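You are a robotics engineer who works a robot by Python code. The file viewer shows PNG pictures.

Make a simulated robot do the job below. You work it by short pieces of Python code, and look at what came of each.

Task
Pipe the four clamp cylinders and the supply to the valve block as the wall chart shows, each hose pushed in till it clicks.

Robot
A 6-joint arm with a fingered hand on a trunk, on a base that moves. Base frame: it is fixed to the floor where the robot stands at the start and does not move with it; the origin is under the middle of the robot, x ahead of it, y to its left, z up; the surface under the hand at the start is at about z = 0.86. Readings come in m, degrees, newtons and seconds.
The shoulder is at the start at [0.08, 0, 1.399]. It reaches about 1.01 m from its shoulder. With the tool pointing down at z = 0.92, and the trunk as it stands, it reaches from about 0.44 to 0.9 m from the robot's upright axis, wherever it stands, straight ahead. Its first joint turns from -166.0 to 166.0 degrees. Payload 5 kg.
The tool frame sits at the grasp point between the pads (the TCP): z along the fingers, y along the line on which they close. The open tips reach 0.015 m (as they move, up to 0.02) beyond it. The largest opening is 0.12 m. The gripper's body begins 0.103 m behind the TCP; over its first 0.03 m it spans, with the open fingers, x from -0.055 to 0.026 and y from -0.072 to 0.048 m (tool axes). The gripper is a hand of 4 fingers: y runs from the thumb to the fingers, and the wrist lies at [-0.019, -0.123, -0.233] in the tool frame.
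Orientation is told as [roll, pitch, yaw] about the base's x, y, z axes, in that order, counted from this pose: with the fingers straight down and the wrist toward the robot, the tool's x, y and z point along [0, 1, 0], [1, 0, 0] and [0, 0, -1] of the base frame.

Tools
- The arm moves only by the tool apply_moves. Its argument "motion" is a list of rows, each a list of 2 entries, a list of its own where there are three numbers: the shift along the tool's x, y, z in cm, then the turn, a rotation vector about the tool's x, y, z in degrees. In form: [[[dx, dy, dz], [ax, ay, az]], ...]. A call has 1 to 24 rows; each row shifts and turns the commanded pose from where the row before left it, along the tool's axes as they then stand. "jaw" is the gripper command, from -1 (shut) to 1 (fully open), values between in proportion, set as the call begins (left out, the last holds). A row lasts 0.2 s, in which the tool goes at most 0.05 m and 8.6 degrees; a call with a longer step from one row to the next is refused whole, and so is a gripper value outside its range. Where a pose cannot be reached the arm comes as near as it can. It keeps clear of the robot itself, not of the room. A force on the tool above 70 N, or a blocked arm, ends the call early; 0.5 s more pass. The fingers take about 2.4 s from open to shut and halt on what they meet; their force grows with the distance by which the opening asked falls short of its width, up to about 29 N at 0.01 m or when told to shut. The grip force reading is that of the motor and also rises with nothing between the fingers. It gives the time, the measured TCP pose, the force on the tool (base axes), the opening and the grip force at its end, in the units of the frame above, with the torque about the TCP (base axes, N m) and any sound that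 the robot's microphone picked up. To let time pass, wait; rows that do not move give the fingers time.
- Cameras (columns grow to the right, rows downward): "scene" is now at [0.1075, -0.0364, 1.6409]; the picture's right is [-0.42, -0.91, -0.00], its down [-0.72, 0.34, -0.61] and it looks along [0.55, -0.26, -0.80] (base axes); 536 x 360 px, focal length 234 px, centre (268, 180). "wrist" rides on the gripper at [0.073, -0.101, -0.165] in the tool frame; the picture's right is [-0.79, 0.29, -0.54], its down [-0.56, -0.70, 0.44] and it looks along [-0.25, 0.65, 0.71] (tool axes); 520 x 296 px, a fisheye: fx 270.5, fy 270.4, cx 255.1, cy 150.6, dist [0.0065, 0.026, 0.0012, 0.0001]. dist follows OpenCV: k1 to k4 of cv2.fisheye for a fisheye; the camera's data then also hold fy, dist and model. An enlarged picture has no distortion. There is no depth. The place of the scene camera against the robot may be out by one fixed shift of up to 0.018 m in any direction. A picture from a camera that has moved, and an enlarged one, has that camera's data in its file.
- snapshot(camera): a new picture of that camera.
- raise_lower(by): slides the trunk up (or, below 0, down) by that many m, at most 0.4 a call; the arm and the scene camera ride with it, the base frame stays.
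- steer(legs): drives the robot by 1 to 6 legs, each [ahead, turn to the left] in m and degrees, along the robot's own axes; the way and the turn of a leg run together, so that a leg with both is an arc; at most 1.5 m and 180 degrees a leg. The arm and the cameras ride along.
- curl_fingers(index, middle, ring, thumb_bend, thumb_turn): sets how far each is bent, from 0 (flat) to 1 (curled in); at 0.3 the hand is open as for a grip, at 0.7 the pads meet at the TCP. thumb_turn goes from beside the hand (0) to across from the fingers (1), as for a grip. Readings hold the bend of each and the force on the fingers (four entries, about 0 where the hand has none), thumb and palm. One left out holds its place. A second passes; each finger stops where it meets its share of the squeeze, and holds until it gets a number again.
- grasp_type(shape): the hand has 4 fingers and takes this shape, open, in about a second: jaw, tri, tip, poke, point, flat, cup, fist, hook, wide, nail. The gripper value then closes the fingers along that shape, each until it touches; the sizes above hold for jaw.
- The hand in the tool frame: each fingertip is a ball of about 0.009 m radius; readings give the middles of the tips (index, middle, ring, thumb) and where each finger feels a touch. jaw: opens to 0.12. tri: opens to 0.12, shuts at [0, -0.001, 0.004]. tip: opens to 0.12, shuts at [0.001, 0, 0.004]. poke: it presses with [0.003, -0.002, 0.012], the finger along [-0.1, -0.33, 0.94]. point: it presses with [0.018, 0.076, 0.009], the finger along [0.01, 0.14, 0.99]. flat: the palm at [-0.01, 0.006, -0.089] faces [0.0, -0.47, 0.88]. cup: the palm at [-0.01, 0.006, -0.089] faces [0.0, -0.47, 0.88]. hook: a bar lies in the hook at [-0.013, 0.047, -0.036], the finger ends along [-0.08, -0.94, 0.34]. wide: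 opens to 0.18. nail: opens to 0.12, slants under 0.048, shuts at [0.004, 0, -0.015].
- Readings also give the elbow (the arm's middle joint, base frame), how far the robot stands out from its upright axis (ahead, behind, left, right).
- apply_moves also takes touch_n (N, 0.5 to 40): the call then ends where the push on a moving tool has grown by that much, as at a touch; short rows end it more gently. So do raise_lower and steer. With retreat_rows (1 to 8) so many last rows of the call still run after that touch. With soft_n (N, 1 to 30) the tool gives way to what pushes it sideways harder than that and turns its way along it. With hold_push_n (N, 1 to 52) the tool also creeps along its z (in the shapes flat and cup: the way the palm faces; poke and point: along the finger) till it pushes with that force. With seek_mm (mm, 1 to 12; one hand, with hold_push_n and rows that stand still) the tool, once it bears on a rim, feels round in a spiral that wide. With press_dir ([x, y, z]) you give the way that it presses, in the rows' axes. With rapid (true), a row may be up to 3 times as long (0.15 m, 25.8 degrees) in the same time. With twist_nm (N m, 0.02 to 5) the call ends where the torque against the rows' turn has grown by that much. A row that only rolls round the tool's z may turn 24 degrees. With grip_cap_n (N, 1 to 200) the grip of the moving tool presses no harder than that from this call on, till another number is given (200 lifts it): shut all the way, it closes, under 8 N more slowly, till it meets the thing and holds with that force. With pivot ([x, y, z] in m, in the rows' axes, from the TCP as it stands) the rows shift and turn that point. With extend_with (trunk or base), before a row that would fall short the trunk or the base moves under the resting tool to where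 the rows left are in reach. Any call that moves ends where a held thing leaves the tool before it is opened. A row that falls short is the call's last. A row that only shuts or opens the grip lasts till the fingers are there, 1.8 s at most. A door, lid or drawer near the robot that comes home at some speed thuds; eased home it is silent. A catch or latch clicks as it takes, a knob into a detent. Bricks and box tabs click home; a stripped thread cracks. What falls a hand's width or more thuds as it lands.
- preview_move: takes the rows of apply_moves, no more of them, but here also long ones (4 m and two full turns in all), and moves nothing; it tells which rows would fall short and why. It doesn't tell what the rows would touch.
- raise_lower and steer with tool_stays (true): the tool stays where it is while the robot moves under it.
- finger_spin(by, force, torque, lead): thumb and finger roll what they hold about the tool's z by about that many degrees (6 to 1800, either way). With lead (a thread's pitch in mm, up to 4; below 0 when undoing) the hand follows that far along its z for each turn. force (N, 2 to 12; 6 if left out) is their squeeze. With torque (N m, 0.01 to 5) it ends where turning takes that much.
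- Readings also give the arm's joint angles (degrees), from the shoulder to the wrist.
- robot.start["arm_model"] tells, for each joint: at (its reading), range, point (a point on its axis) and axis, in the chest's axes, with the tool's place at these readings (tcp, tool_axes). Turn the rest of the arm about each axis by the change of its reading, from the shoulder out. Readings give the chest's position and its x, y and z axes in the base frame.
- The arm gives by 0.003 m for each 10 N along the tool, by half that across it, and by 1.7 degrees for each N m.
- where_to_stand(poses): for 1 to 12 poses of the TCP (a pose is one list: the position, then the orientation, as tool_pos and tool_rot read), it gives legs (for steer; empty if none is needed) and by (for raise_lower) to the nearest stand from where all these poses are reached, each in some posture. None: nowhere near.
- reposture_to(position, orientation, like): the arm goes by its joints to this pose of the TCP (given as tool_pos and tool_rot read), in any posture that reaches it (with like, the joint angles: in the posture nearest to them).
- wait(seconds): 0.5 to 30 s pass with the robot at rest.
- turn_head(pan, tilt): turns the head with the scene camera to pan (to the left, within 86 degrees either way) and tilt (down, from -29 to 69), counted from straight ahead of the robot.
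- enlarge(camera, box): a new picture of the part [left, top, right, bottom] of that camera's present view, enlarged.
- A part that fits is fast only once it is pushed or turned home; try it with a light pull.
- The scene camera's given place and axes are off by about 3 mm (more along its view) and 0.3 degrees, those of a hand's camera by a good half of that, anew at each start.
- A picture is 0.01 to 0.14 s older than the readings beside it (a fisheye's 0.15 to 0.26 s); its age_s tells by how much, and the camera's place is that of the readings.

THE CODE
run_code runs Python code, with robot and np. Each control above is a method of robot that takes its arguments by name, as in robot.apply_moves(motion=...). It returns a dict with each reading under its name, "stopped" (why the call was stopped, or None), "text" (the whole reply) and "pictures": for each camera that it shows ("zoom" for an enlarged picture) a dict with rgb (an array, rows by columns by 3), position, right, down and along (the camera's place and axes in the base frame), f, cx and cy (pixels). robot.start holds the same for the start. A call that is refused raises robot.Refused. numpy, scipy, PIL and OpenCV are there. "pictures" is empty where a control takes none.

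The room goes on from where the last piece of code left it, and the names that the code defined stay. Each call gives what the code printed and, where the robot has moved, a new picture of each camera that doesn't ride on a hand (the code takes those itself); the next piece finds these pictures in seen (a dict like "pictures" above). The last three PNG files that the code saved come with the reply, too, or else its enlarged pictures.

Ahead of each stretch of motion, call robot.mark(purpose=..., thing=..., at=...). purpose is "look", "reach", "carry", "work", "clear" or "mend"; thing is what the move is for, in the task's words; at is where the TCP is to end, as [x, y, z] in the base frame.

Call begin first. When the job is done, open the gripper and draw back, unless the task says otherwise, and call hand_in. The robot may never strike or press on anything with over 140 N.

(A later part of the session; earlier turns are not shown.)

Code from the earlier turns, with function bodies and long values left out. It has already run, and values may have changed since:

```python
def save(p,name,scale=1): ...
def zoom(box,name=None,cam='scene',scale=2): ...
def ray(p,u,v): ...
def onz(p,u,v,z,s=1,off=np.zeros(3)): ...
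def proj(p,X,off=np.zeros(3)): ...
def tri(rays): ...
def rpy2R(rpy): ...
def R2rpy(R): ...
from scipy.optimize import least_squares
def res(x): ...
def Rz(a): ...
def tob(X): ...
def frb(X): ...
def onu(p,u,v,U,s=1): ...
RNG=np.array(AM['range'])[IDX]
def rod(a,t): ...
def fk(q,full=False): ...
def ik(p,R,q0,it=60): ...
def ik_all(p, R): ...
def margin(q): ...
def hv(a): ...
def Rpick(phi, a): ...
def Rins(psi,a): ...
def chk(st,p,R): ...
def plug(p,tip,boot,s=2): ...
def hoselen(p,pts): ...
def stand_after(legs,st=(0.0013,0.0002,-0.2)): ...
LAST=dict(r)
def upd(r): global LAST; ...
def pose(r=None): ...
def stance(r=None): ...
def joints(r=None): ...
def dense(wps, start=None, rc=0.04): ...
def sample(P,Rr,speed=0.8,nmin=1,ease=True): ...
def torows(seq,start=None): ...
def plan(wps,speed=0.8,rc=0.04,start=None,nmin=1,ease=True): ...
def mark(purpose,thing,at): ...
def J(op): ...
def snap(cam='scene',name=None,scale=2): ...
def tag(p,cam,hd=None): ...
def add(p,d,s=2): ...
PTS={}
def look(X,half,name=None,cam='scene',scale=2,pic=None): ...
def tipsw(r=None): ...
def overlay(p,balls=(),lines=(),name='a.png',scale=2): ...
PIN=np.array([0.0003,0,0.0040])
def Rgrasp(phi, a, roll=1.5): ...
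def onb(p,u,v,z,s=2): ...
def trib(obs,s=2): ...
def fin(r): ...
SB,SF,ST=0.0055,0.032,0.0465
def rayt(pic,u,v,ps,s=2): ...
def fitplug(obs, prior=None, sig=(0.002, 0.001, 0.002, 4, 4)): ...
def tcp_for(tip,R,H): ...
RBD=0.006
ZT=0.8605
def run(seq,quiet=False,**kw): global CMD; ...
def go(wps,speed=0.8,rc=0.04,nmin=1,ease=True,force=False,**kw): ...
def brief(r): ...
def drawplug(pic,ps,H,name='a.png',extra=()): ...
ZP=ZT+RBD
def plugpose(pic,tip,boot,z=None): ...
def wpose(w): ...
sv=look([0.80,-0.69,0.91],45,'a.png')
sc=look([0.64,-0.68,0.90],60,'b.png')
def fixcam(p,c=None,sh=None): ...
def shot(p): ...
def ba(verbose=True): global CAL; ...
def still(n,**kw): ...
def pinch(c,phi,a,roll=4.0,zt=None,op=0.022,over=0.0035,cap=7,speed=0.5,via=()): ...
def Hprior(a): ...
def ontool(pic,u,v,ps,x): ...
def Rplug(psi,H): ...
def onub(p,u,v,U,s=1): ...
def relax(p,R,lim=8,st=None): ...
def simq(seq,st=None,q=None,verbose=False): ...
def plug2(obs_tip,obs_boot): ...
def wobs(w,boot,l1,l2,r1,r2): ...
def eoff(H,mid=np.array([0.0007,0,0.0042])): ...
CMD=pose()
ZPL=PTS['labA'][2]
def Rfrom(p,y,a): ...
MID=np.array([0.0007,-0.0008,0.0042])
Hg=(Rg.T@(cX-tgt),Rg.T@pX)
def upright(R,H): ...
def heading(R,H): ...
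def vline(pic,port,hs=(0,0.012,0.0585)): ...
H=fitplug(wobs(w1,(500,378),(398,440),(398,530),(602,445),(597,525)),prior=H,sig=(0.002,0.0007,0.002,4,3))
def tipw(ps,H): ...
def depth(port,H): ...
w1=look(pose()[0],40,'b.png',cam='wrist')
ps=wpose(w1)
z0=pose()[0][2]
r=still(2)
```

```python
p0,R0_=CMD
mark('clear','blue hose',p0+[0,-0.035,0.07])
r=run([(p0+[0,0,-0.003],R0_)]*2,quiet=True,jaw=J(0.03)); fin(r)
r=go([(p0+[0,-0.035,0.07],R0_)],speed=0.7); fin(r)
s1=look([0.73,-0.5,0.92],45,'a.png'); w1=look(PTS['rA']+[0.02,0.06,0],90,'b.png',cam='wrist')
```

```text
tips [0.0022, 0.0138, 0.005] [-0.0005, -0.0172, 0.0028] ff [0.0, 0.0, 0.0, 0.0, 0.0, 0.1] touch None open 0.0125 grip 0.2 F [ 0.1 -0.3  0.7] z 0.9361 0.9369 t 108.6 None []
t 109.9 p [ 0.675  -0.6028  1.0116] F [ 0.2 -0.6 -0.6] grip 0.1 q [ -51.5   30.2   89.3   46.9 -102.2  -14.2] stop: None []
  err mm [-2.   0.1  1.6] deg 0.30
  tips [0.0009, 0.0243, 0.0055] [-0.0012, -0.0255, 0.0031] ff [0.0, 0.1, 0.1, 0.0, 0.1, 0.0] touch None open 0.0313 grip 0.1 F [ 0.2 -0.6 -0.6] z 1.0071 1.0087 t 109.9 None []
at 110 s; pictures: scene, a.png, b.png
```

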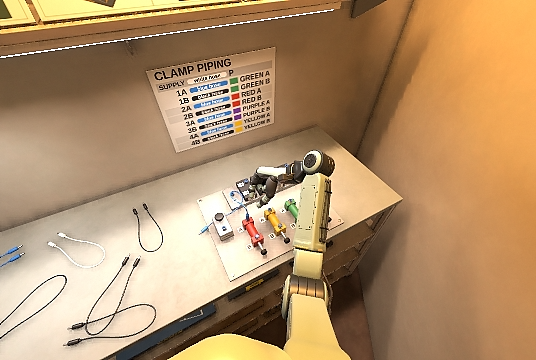

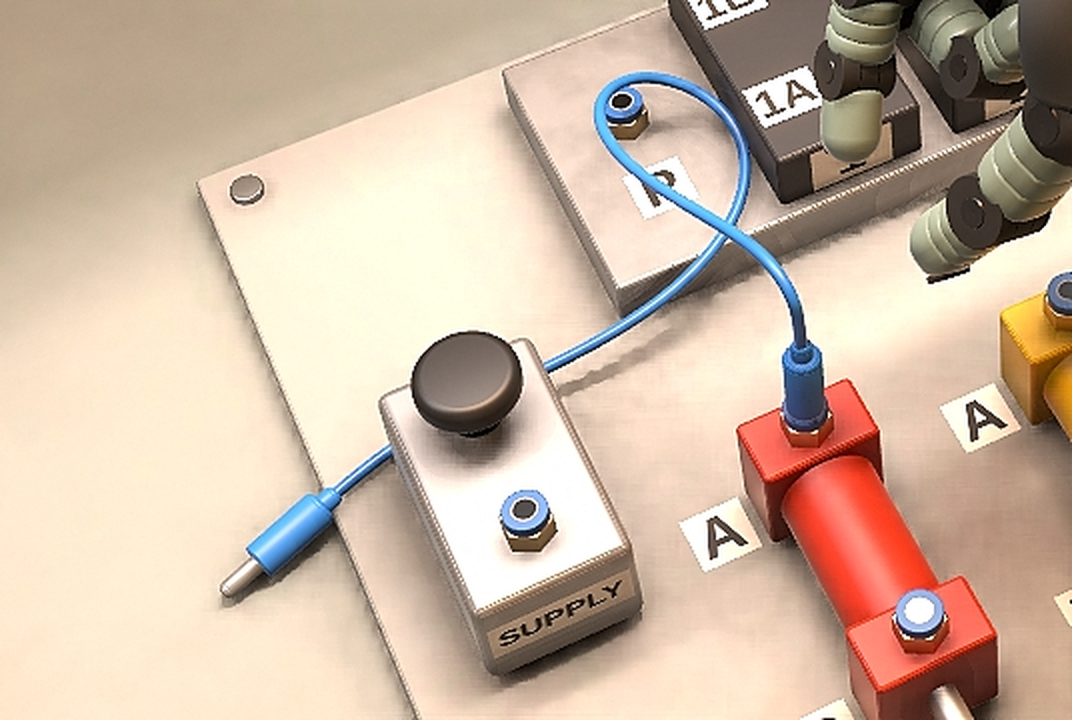

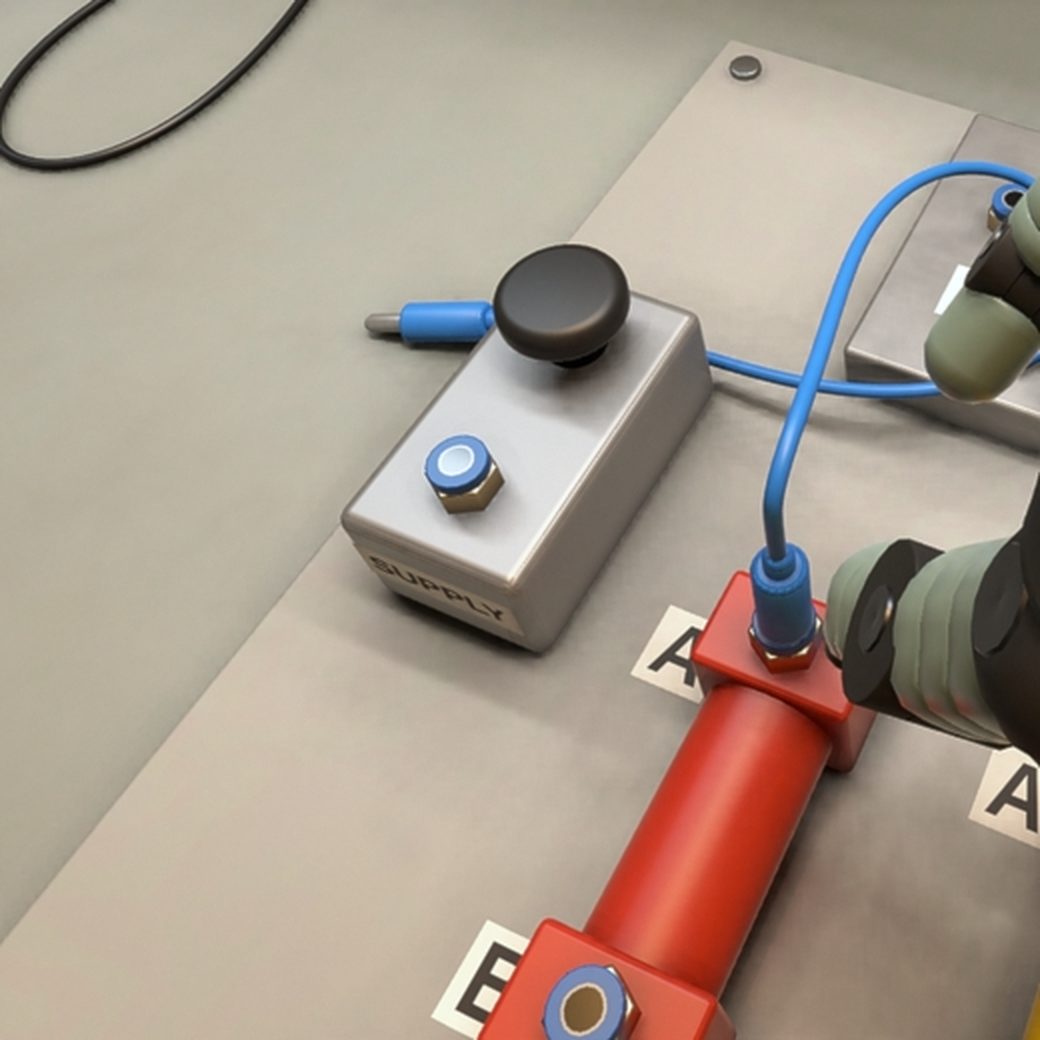

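```python
for nm,(u,v,z) in dict(manFL=(152,618,0.889),manBL=(41,403,0.889),manFR=(972,280,0.889),v1FL=(310,492,0.914),v1BL=(203,303,0.914),v1FR=(451,439,0.914),v4FR=(939,242,0.914),plBR=(879,80,ZPL)).items(): print(nm,onb(sv,u,v,z))
for nm,(u,v,z) in dict(rodknob=(385,667,0.888),pknob=(958,378,0.888)).items(): print(nm,onb(sc,u,v,z))
print('plBL',onb(s1,197,186,ZPL),'edge',onb(s1,400,680,ZPL))
def caps(a,b,ra,rb,n):
    return [(*(np.array(a)*(1-t)+np.array(b)*t),ra*(1-t)+rb*t) for t in np.linspace(0,1,n)]
def handmodel(op=0.013):
    g=(op-0.013)/2; S=[]; N=[]
    def A_(name,l): S.extend(l); N.extend([name]*len(l))
    it=(0.001,0.0135+g,0.005); idp=(0.002,0.020+0.8*g,-0.0167); ip=(0.005,0.026+0.5*g,-0.047); im=(0.012,0.022,-0.092)
    A_('itip',[(*it,0.0088),(0.001,0.016+g,0.012,0.0045)]); A_('index',caps(idp,ip,0.012,0.013,3)+caps(ip,im,0.012,0.014,4))
    tt=(0,-0.0145-g,0.003); tip_=(0,-0.0255-0.75*g,-0.025); tm=(0.001,-0.038-0.4*g,-0.0645); tc=(0.004,-0.03,-0.115)
    A_('ttip',[(*tt,0.0098),(0,-0.018-g,0.011,0.005),(0,-0.02-0.9*g,-0.011,0.0098)]); A_('thumb',caps(tip_,tm,0.013,0.014,4)+caps(tm,tc,0.015,0.02,4))
    for x,dz in ((-0.013,0.006),(-0.036,0)):
        A_('curled',caps((x,0.03,-0.092),(x,0.027,-0.0446+dz),0.013,0.013,4)+caps((x,0.027,-0.0446+dz),(x,-0.0064,-0.0506+dz),0.013,0.013,3)+[(x,-0.008,-0.066+dz,0.01)])
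    for x in (-0.04,-0.015,0.01): A_('palm',caps((x,0.018,-0.102),(x*0.7-0.005,-0.06,-0.155),0.018,0.024,5))
    A_('wrist',caps((-0.019,-0.078,-0.172),(-0.019,-0.123,-0.233),0.04,0.055,3))
    cam=np.array([0.073,-0.101,-0.165]); bk=np.array([0.25,-0.65,-0.71])
    A_('cam',caps(cam+bk*0.008,cam+bk*0.028,0.016,0.016,2)+caps(cam+bk*0.03,(0.0,-0.12,-0.21),0.009,0.012,5))
    return np.array(S),np.array(N)
BOX={'table':(0.49,1.11,-1.2,0.59,0.83,ZT),'plate':(0.515,0.896,-0.916,-0.426,0.83,ZPL),'supply':(0.6615,0.747,-0.502,-0.452,0.83,0.9087),
 'manifold':(0.776,0.888,-0.868,-0.532,0.83,0.889),'valves':(0.778,0.868,-0.856,-0.598,0.83,0.914),'wall':(1.11,1.5,-2,1,0,2),'shelf':(0.86,1.5,-1.3,0.6,1.45,1.8)}
for k in 'rygp':
    v=PTS[k+'A'][1]
    BOX[k+'Ablk']=(0.663,0.686,v-0.02,v+0.02,0.83,0.9067); BOX[k+'Bblk']=(0.582,0.606,v-0.02,v+0.02,0.83,0.9067); BOX[k+'barrel']=(0.6,0.67,v-0.014,v+0.014,0.83,0.903); BOX[k+'rod']=(0.527,0.585,v-0.01,v+0.01,0.83,0.899)
PORTS=['S','P']+[a+b for a in '1234rygp' for b in 'AB']
DONE=['rA']
def clear(p,R,op=0.013,skip=(),n=5,show=True):
    S,N=handmodel(op); X=S[:,:3]@R.T+p; out=[]
    for k,b in BOX.items():
        lo=np.array(b[0::2]); hi=np.array(b[1::2]); d=np.linalg.norm(np.maximum(0,np.maximum(lo-X,X-hi)),axis=1)-S[:,3]
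        for nm in set(N): out.append((d[N==nm].min(),nm,k))
    cyl=[('knob',0.7273,-0.4766,0.017,0.932)]+[(k+('plug' if k in DONE else 'fit'),PTS[k][0],PTS[k][1],0.007,PTS[k][2]+(0.034 if k in DONE else 0)) for k in PORTS]
    for k,u,v,rad,top in cyl:
        d=np.hypot(np.maximum(0,np.hypot(X[:,0]-u,X[:,1]-v)-rad),np.maximum(0,X[:,2]-top))-S[:,3]
        for nm in set(N): out.append((d[N==nm].min(),nm,k))
    out=sorted(o for o in out if not any((o[1] in s_[0] or s_[0]=='*') and (s_[1]=='*' or o[2].startswith(s_[1])) for s_ in skip))
    if show: print('  clear:',['%s-%s %.0f'%(a,b,d*1000) for d,a,b in out[:n]])
    return out[0]
sY=look([0.745,-0.41,0.87],18,'a.png'); wY=look([0.745,-0.41,0.87],35,'b.png',cam='wrist')
```

```text
manFL [ 0.7671 -0.5387  0.889 ]
manBL [ 0.874  -0.5397  0.889 ]
manFR [ 0.7661 -0.8678  0.889 ]
v1FL [ 0.7722 -0.6012  0.914 ]
v1BL [ 0.8692 -0.6032  0.914 ]
v1FR [ 0.7705 -0.6535  0.914 ]
v4FR [ 0.7695 -0.8526  0.914 ]
plBR [ 0.8922 -0.9087  0.8691]
rodknob [ 0.543  -0.5671  0.888 ]
pknob [ 0.5432 -0.8481  0.888 ]
plBL [ 0.8922 -0.4272  0.8691] edge [ 0.6743 -0.4262  0.8691]
at 110 s; pictures: a.png, b.png
```

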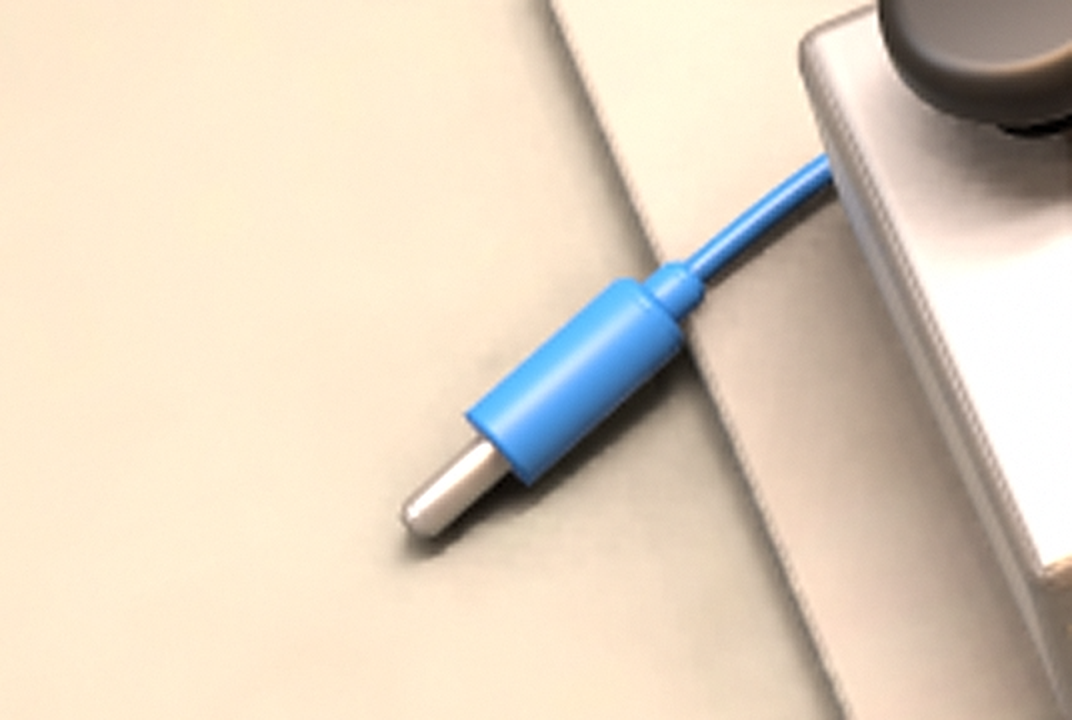

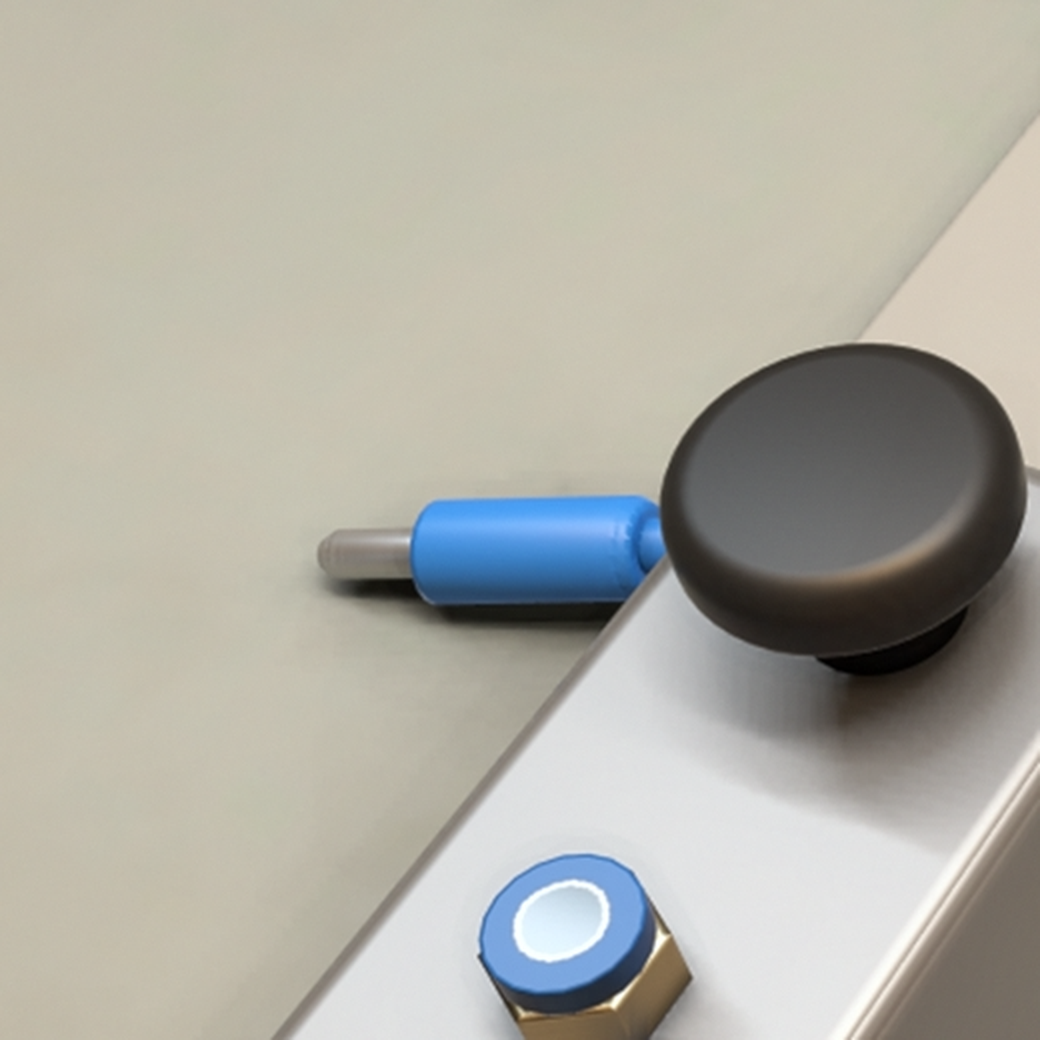

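```python
BOX['manifold']=(0.765,0.875,-0.868,-0.538,0.83,0.889); BOX['valves']=(0.769,0.871,-0.855,-0.60,0.83,0.914); BOX['plate']=(0.515,0.893,-0.911,-0.426,0.83,ZPL)
for k in 'rygp': BOX[k+'rod']=(0.534,0.585,PTS[k+'A'][1]-0.01,PTS[k+'A'][1]+0.01,0.83,0.899)
def fitworld(obs,c0,p0,sig=0.02,sang=40,zs=None):
    # obs: (pic,kind,u,v,val)
    p0=np.array(p0,float); p0/=np.linalg.norm(p0); e1=np.cross(p0,[0.3,0.2,0.9] if abs(p0[2])<0.8 else [1,0,0]); e1/=np.linalg.norm(e1); e2=np.cross(p0,e1)
    RS=[]
    for pic,k,u,v,val in obs:
        o,d=ray(fixcam(pic),u/2,v/2); RS.append((tob(o),tob(d),k,val,id(pic),0.0002 if pic['cam']=='wrist' else 0.0004))
    ids=sorted({x[4] for x in RS})
    def un(x):
        p=p0+e1*x[3]+e2*x[4]; return c0+x[:3],p/np.linalg.norm(p)
    def f(x):
        C,p=un(x); sh=x[5:].reshape(-1,3); r=list(x[:3]/sig)+list(x[3:5]/np.radians(sang))+list(x[5:]/0.0008)
        for o,d,k,val,i,sg in RS:
            o=o+sh[ids.index(i)]
            if k=='pt': r+=list(np.cross(C+p*(val-0.018)-o,d)/sg)
            else:
                n=np.cross(d,p); n/=np.linalg.norm(n); r.append((abs((C-o)@n)-val)/sg)
        for s_,z,sg in (zs or []): r.append(((C+p*(s_-0.018))[2]-z)/sg)
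        return np.array(r)
    s=least_squares(f,np.zeros(5+3*len(ids)),x_scale=[.001]*3+[.02]*2+[.001]*3*len(ids)); C,p=un(s.x); sd=np.sqrt(np.diag(np.linalg.pinv(s.jac.T@s.jac)))
    print('C',C,'p',p,'az %.1f el %.1f'%(np.degrees(np.arctan2(p[1],p[0])),np.degrees(np.arcsin(p[2]))),'sd mm',np.round(sd[:3]*1000,1),'deg',np.round(np.degrees(sd[3:5]),1),'maxres %.1f'%np.abs(s.fun).max())
    return C,p
cY,pY=fitworld([(sY,'pt',413,521,0.0455),(sY,'pt',497,451,SF),(sY,'pt',697,276,0),(wY,'pt',323,554,0.046),(wY,'sil',440,500,RBD),(wY,'sil',630,496,RBD),(wY,'sil',440,604,RBD),(wY,'sil',610,603,RBD)],np.array([0.745,-0.41,0.87]),[-0.3,0.9,-0.2])
def RfromA(p,y,a):
    y=np.array(y,float); y=y-(y@p)*p; y/=np.linalg.norm(y); e=np.cross(p,y); s_,c_=np.sin(np.radians(a)),np.cos(np.radians(a))
    z=s_*p+c_*e; x=c_*p-s_*e; return np.column_stack([x,y,z])
yY=np.cross(pY,[0,0,1.])
for a in (20,30,35,40,45):
    Rg=RfromA(pY,yY,a); print(a,np.linalg.det(Rg),Rg[:,2]); tgt=cY+pY*0.003-Rg@MID; tgt[2]=max(tgt[2],0.874); clear(tgt,Rg,0.022,skip=[(('itip','ttip'),'table')]); print('  ',chk(stance(),tgt,Rg)[:1])
```

```text
C [ 0.7359 -0.4137  0.8742] p [-0.1966  0.9434 -0.2671] az 101.8 el -15.5 sd mm [1.8 0.8 2.5] deg [4.2 2.7] maxres 0.7
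20 1.0 [-0.016   0.0769 -0.9969]
  clear: ['curled-knob -3', 'ttip-plate 2', 'curled-supply 3', 'itip-plate 11', 'thumb-supply 18']
   [array([-82.4904,  18.0217,  92.9398,  15.4357, -76.9464, -16.7681])]
30 1.0000000000000004 [-0.0511  0.2452 -0.9681]
  clear: ['curled-knob -10', 'curled-supply -4', 'ttip-plate 2', 'itip-plate 11', 'thumb-supply 11']
   [array([-78.2143,  19.7404,  88.5836,  25.7342, -78.2304, -17.2455])]
35 1.0 [-0.0681  0.3269 -0.9426]
  clear: ['curled-knob -12', 'curled-supply -9', 'ttip-plate 2', 'thumb-supply 8', 'itip-plate 11']
   [array([-76.2558,  20.6716,  85.8435,  30.7207, -78.7141, -17.5674])]
40 1.0 [-0.0846  0.4061 -0.9099]
  clear: ['curled-knob -13', 'curled-supply -13', 'ttip-plate 2', 'thumb-supply 4', 'thumb-knob 7']
   [array([-74.4319,  21.6591,  82.7303,  35.5988, -79.1147, -17.9882])]
45 1.0000000000000002 [-0.1005  0.4822 -0.8703]
  clear: ['curled-knob -13', 'curled-supply -13', 'thumb-supply 1', 'ttip-plate 2', 'thumb-knob 2']
   [array([-72.7496,  22.7137,  79.2391,  40.371 , -79.4528, -18.5376])]
at 110 s; pictures: none, as the robot has not moved
```

```python
obsY=[(sY,'pt',413,521,0.0455),(sY,'pt',497,451,SF),(sY,'pt',697,276,0),(wY,'pt',323,554,0.046),(wY,'sil',440,500,RBD),(wY,'sil',630,496,RBD),(wY,'sil',440,604,RBD),(wY,'sil',610,603,RBD)]
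cY,pY=fitworld(obsY,cY,pY,zs=[(0.045,ZT+0.003,0.0006)])
yY=np.cross(pY,[0,0,1.])
Rg=RfromA(pY,yY,3); tgt=cY+pY*0.002-Rg@MID; print(tgt); clear(tgt,Rg,0.022,skip=[(('itip','ttip'),'table')])
pre=tgt+[0,0.005,0.06]
seq=plan([(CMD[0]+[0.01,0.05,0.03],CMD[1]),(pre+[0,-0.02,0.06],Rg),(pre,Rg)],start=CMD); print(simq(seq))
def clearseq(seq,op=0.013,skip=(),step=1):
    res=[(clear(p,R,op,skip,show=False),i) for i,(p,R) in enumerate(seq) if i%step==0]; (d,a,b),i=min(res); print('  min clearance %.0f mm %s-%s at row %d of %d'%(d*1000,a,b,i,len(seq))); return d
clearseq(seq,0.03)
# reach for a plug hanging in front of the bench
for pos,el,az in (([0.45,-0.78,0.80],-55,-135),([0.46,-0.70,0.74],-80,-160),([0.46,-0.9,0.72],-85,-160)):
    p=hv(az)*np.cos(np.radians(el))+np.array([0,0,np.sin(np.radians(el))])
    for yaz in (-90,-60,-30):
        Rh=Rfrom(p,hv(yaz),58); s_=chk(stance(),pos,Rh)
        sq=plan([(np.array(pos)+[-0.03,0,0.2],Rh),(pos,Rh)],start=CMD)
        pv=robot.preview_move(motion=torows(sq[len(sq)//3::max(1,len(sq)//12)]+[sq[-1]],CMD))
        print(pos,yaz,np.round(s_[0]) if s_ else None,pv['text'].split('\n')[0][:150]); clear(np.array(pos),Rh,0.025,n=2)
```

```text
C [ 0.7376 -0.4128  0.8709] p [-0.2051  0.9442 -0.2577] az 102.3 el -14.9 sd mm [1.7 0.7 2. ] deg [4.4 2.8] maxres 1.0
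[ 0.7379 -0.4106  0.8747]
  clear: ['ttip-plate 1', 'itip-plate 10', 'curled-knob 12', 'curled-supply 15', 'index-table 18']
{'n': 11, 'margin': 12.1, 'err': 0.0, 'step': 7.5, 'elbowz': 1.081, 'wristz': 1.242, 'wall': 0.493, 'q': array([-90.7,  18.6, 102.5,  -2.3, -82.5, -16.1])}
  min clearance 36 mm ttip-supply at row 10 of 11
[0.45, -0.78, 0.8] -90 [-53. -10. 104. -44. -51.  58.] every row is in reach
  clear: ['index-table 23', 'itip-table 36']
[0.45, -0.78, 0.8] -60 [-41.  -6. 107.  -7. -58.   7.] every row is in reach
  clear: ['index-table 8', 'curled-table 24']
[0.45, -0.78, 0.8] -30 [-36.   4. 102.   8. -76. -20.] every row is in reach
  clear: ['index-table -6', 'curled-table 5']
[0.46, -0.7, 0.74] -90 [-54. -15. 102. -27. -48.  71.] every row is in reach
  clear: ['index-table 39', 'palm-table 42']
[0.46, -0.7, 0.74] -60 [-36. -11. 101.  17. -52.   8.] every row is in reach
  clear: ['index-table 24', 'palm-table 27']
[0.46, -0.7, 0.74] -30 [-28.   1.  90.  35. -75. -26.] every row is in reach
  clear: ['index-table 3', 'palm-table 4']
[0.46, -0.9, 0.72] -90 [-29.   6.  76.   2. -36.  37.] every row is in reach
  clear: ['cam-table 44', 'palm-table 51']
[0.46, -0.9, 0.72] -60 [-20.  16.  64.  37. -51. -17.] every row is in reach
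  clear: ['index-table 37', 'palm-table 37']
[0.46, -0.9, 0.72] -30 [-17.  37.  30.  47. -64. -53.] every row is in reach
  clear: ['palm-table 16', 'index-table 20']
at 110 s; pictures: scene
```

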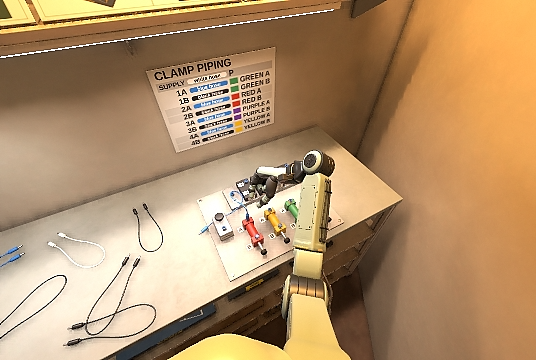

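```python
print(pose(), stance(), joints())
print(BOX)
```

```text
(array([ 0.675 , -0.6028,  1.0116]), array([[-0.0573,  0.997 , -0.0522],
       [ 0.8461,  0.0763,  0.5275],
       [ 0.5299, -0.014 , -0.848 ]])) (np.float64(0.13426447573253267), np.float64(-0.328323058215941), np.float64(-90.10567983319734), np.float64(1.3982)) [ -51.5   30.2   89.3   46.9 -102.2  -14.2]
{'table': (0.49, 1.11, -1.2, 0.59, 0.83, 0.8605), 'plate': (0.515, 0.893, -0.911, -0.426, 0.83, np.float64(0.8690588852108438)), 'supply': (0.6615, 0.747, -0.502, -0.452, 0.83, 0.9087), 'manifold': (0.765, 0.875, -0.868, -0.538, 0.83, 0.889), 'valves': (0.769, 0.871, -0.855, -0.6, 0.83, 0.914), 'wall': (1.11, 1.5, -2, 1, 0, 2), 'shelf': (0.86, 1.5, -1.3, 0.6, 1.45, 1.8), 'rAblk': (0.663, 0.686, np.float64(-0.5872190014755307), np.float64(-0.5472190014755307), 0.83, 0.9067), 'rBblk': (0.582, 0.606, np.float64(-0.5872190014755307), np.float64(-0.5472190014755307), 0.83, 0.9067), 'rbarrel': (0.6, 0.67, np.float64(-0.5812190014755307), np.float64(-0.5532190014755307), 0.83, 0.903), 'rrod': (0.534, 0.585, np.float64(-0.5772190014755307), np.float64(-0.5572190014755307), 0.83, 0.899), 'yAblk': (0.663, 0.686, np.float64(-0.6807683890855389), np.float64(-0.6407683890855389), 0.83, 0.9067), 'yBblk': (0.582, 0.606, np.float64(-0.6807683890855389), np.float64(-0.6407683890855389), 0.83, 0.9067), 'ybarrel': (0.6, 0.67, np.float64(-0.6747683890855389), np.float64(-0.6467683890855389), 0.83, 0.903), 'yrod': (0.534, 0.585, np.float64(-0.6707683890855389), np.float64(-0.6507683890855389), 0.83, 0.899), 'gAblk': (0.663, 0.686, np.float64(-0.7744980083525929), np.float64(-0.7344980083525928), 0.83, 0.9067), 'gBblk': (0.582, 0.606, np.float64(-0.7744980083525929), np.float64(-0.7344980083525928), 0.83, 0.9067), 'gbarrel':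 (0.6, 0.67, np.float64(-0.7684980083525929), np.float64(-0.7404980083525928), 0.83, 0.903), 'grod': (0.534, 0.585, np.float64(-0.7644980083525929), np.float64(-0.7444980083525928), 0.83, 0.899), 'pAblk': (0.663, 0.686, np.float64(-0.868467050839212), np.float64(-0.828467050839212), 0.83, 0.9067), 'pBblk': (0.582, 0.606, np.float64(-0.868467050839212), np.float64(-0.828467050839212), 0.83, 0.9067), 'pbarrel': (0.6, 0.67, np.float64(-0.862467050839212), np.float64(-0.834467050839212), 0.83, 0.903), 'prod': (0.534, 0.585, np.float64(-0.858467050839212), np.float64(-0.838467050839212), 0.83, 0.899)}
at 110 s; pictures: none, as the robot has not moved
```

```python
s0=snap('scene','s0.png')
z0=look([0.72,-0.55,0.88],70,'z0.png')
w0=snap('wrist','w0.png')
print(MID,PIN,RBD,SB,SF,ST,ZT,ZP,ZPL); print(Hg); print(PTS)
```

```text
[ 0.0007 -0.0008  0.0042] [0.0003 0.     0.004 ] 0.006 0.0055 0.032 0.0465 0.8605 0.8665 0.8690588852108438
(array([ 0.0007, -0.0008,  0.0042]), array([-0.5299,  0.    ,  0.848 ]))
{'1A': array([ 0.7952, -0.6405,  0.926 ]), '1B': array([ 0.8457, -0.6407,  0.926 ]), '2A': array([ 0.7952, -0.7072,  0.926 ]), '2B': array([ 0.8454, -0.7072,  0.9261]), '3A': array([ 0.7947, -0.7734,  0.9261]), '3B': array([ 0.8453, -0.7737,  0.926 ]), '4A': array([ 0.7946, -0.8401,  0.926 ]), '4B': array([ 0.8451, -0.8403,  0.926 ]), 'P': array([ 0.8309, -0.5682,  0.9009]), 'S': array([ 0.6798, -0.4766,  0.9211]), 'b4a_boot': array([ 0.6756, -0.3277,  0.8651]), 'b4a_tip': array([ 0.6315, -0.3396,  0.8647]), 'b4b_boot': array([ 0.6861, -0.367 ,  0.8657]), 'b4b_tip': array([ 0.6418, -0.379 ,  0.8653]), 'gA': array([ 0.6741, -0.7545,  0.9188]), 'gB': array([ 0.5933, -0.7544,  0.9189]), 'labA': array([ 0.6742, -0.5339,  0.8691]), 'labB': array([ 0.5932, -0.5333,  0.8693]), 'pA':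 array([ 0.6739, -0.8485,  0.9189]), 'pB': array([ 0.5931, -0.8481,  0.9189]), 'rA': array([ 0.6747, -0.5672,  0.9189]), 'rB': array([ 0.5938, -0.567 ,  0.9189]), 'screwBL': array([ 0.8812, -0.4418,  0.8705]), 'screwFL': array([ 0.5291, -0.4406,  0.8706]), 'yA': array([ 0.6744, -0.6608,  0.9188]), 'yB': array([ 0.5927, -0.6598,  0.9191]), 'c_boot': array([ 0.7152, -0.3428,  0.8666]), 'c_tip': array([ 0.6886, -0.3793,  0.8687])}
at 110 s; pictures: s0.png, z0.png, w0.png
```

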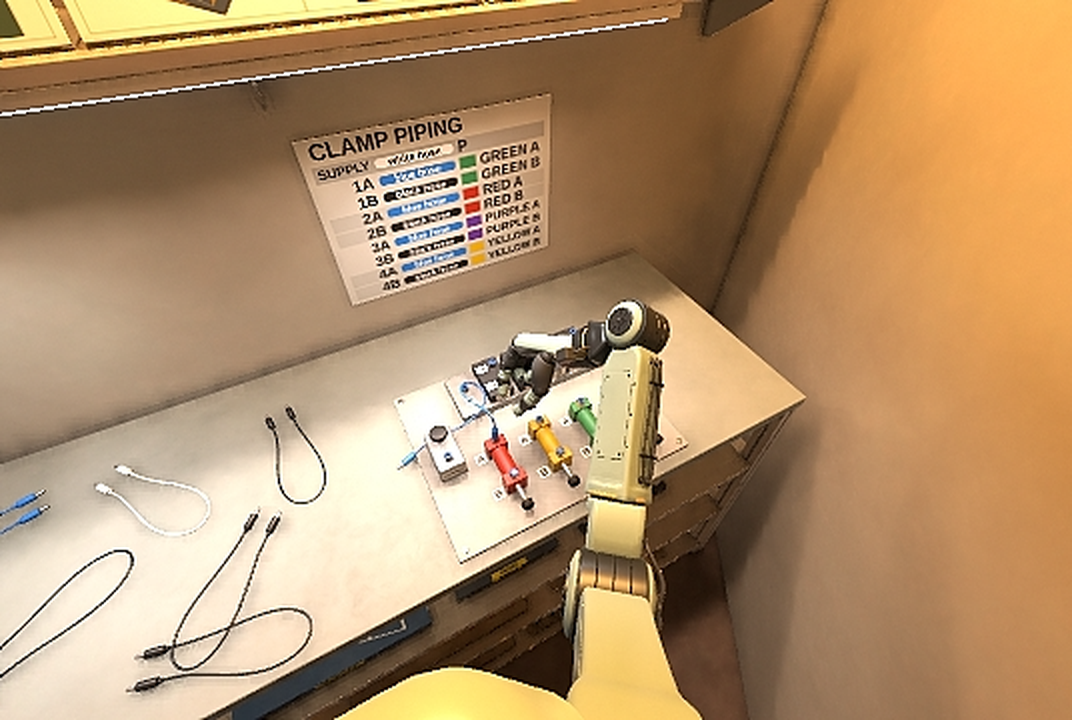

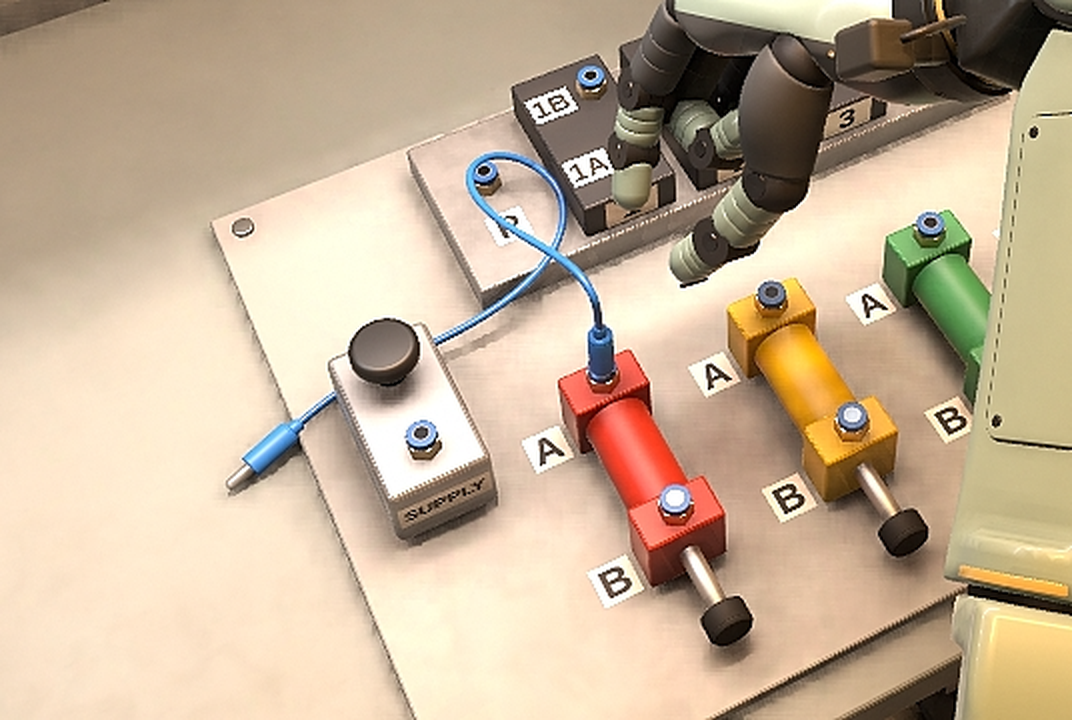

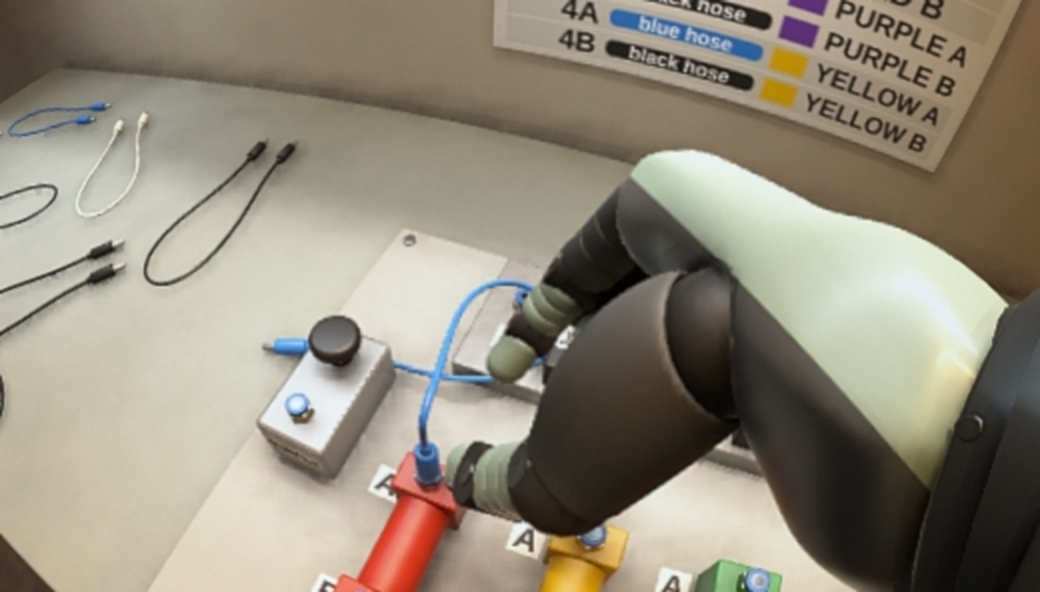

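```python
tw=tipsw(); print(LAST['fingertips'])
a1=look((tw[0]+tw[3])/2,22,'a1.png')
a2=zoom([205,150,305,260],'a2.png',cam='wrist')
print({k:v for k,v in LAST.items() if k not in('pictures','text')})
```

```text
[[0.0009, 0.0243, 0.0055], [-0.012, -0.0045, -0.056], [-0.0329, -0.008, -0.0656], [-0.0012, -0.0255, 0.0031]]
{'stopped': None, 'time_s': 109.9, 'tool_pos': [0.389, -0.8171, 1.0116], 'tool_rot': [32.0, 0.8, -18.4], 'ft_force': [0.0, -0.6, -0.6], 'wrist_torque': [0.0, -0.03, 0.01], 'opening': 0.0313, 'gripper_force': 0.1, 'shape': 'tip', 'bend': [0.59, 0.93, 0.95, 0.59, 1.0], 'finger forces': [0.0, 0.1, 0.1, 0.0, 0.1, 0.0], 'fingertips': [[0.0009, 0.0243, 0.0055], [-0.012, -0.0045, -0.056], [-0.0329, -0.008, -0.0656], [-0.0012, -0.0255, 0.0031]], 'joint angles': [-51.5, 30.2, 0.0, 89.3, 46.9, -102.2, -14.2], 'elbow': [0.0802, -0.6393, 1.0674], "joints allow a turn about the tool's z of": [60.0, -60.0], 'trunk travel left (down, up)': [-0.678, 0.162], 'robot x, y, heading': [-0.0065, -0.3527, -112.9], 'stands out': [0.49, 0.296, 0.6, 0.338], 'chest position': [-0.0033, -0.3547, 1.3982], 'chest axes': [[-0.3888, -0.9213, 0.0], [0.9213, -0.3888, -0.0002], [0.0002, -0.0001, 1.0]], 'head pan, tilt': [62.0, 47.0]}
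at 110 s; pictures: a1.png, a2.png
```

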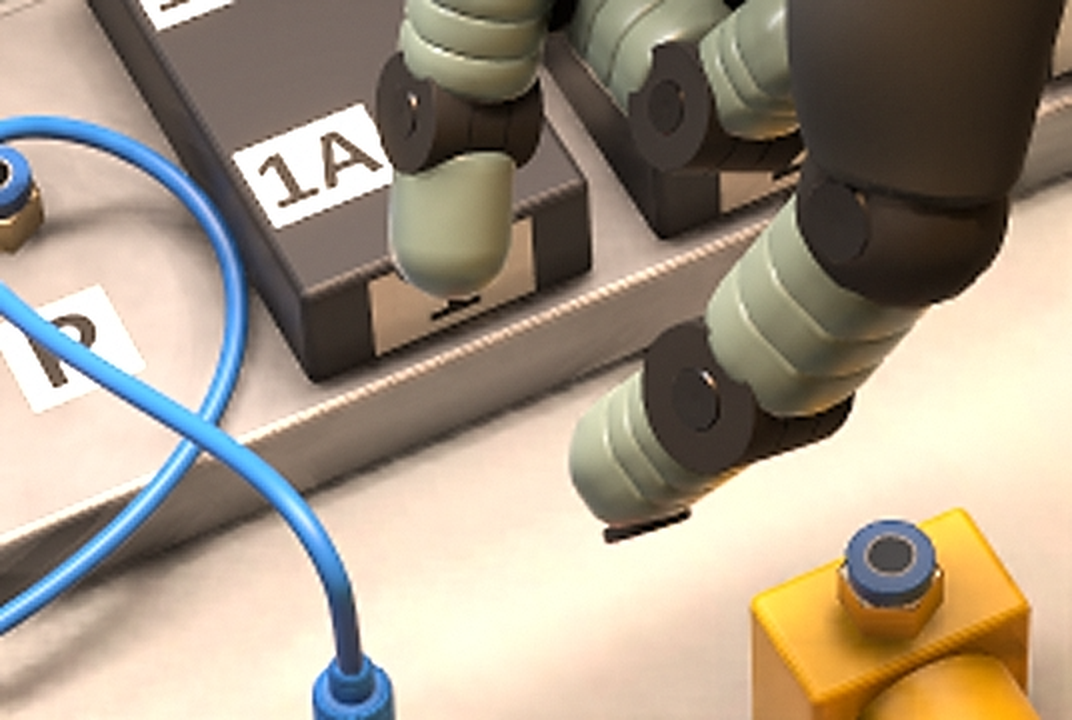

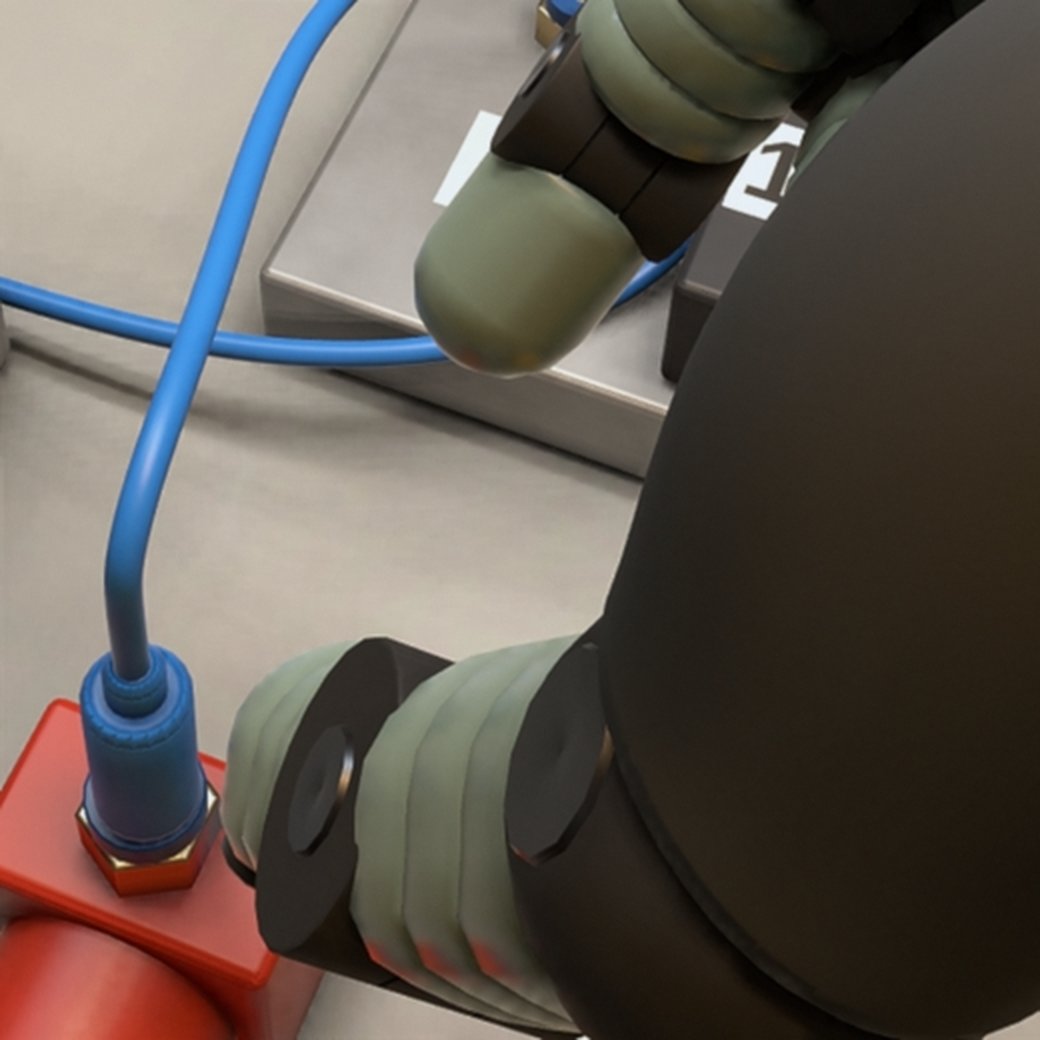

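```python
print(cY,pY,tgt,pre); print(Rg); print(CMD[0], len(seq), seq[0][0], seq[-1][0])
print(simq(seq)); clearseq(seq,0.024)
clear(tgt,Rg,0.022)
print(RNG)
```

```text
[ 0.7376 -0.4128  0.8709] [-0.2051  0.9442 -0.2577] [ 0.7379 -0.4106  0.8747] [ 0.7379 -0.4056  0.9347]
[[-0.2077  0.9772  0.0439]
 [ 0.9561  0.2123 -0.2021]
 [-0.2068 -0.     -0.9784]]
[ 0.6769 -0.6029  1.01  ] 11 [ 0.6792 -0.5914  1.0169] [ 0.7379 -0.4056  0.9347]
{'n': 11, 'margin': 12.1, 'err': 0.0, 'step': 7.5, 'elbowz': 1.081, 'wristz': 1.242, 'wall': 0.493, 'q': array([-90.7,  18.6, 102.5,  -2.3, -82.5, -16.1])}
  min clearance 37 mm ttip-supply at row 10 of 11
  clear: ['itip-table -2', 'ttip-table -2', 'ttip-plate 1', 'itip-plate 10', 'curled-knob 12']
[[-164.  164.]
 [ -66.  124.]
 [   2.  147.]
 [-164.  164.]
 [-115.  115.]
 [-172.  172.]]
at 110 s; pictures: none, as the robot has not moved
```

```python
mark('reach','free plug of the blue hose',tgt)
r=run(seq,jaw=J(0.022))
w1=tag(zoom([205,140,325,260],'w1.png',cam='wrist'),'wrist')
drawplug(w1,(np.zeros(3),np.eye(3)),(cY,pY),'w1o.png')
z1=look(cY,20,'z1.png')
```

```text
t 112.6 p [ 0.7362 -0.4074  0.9356] F [-0.1 -0.2  0.7] grip 0.1 q [-90.5  18.5 102.8  -2.  -82.7 -16.4] stop: None []
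  err mm [-1.7 -1.8  0.9] deg 0.12
at 113 s; pictures: scene, w1.png, w1o.png, z1.png
```

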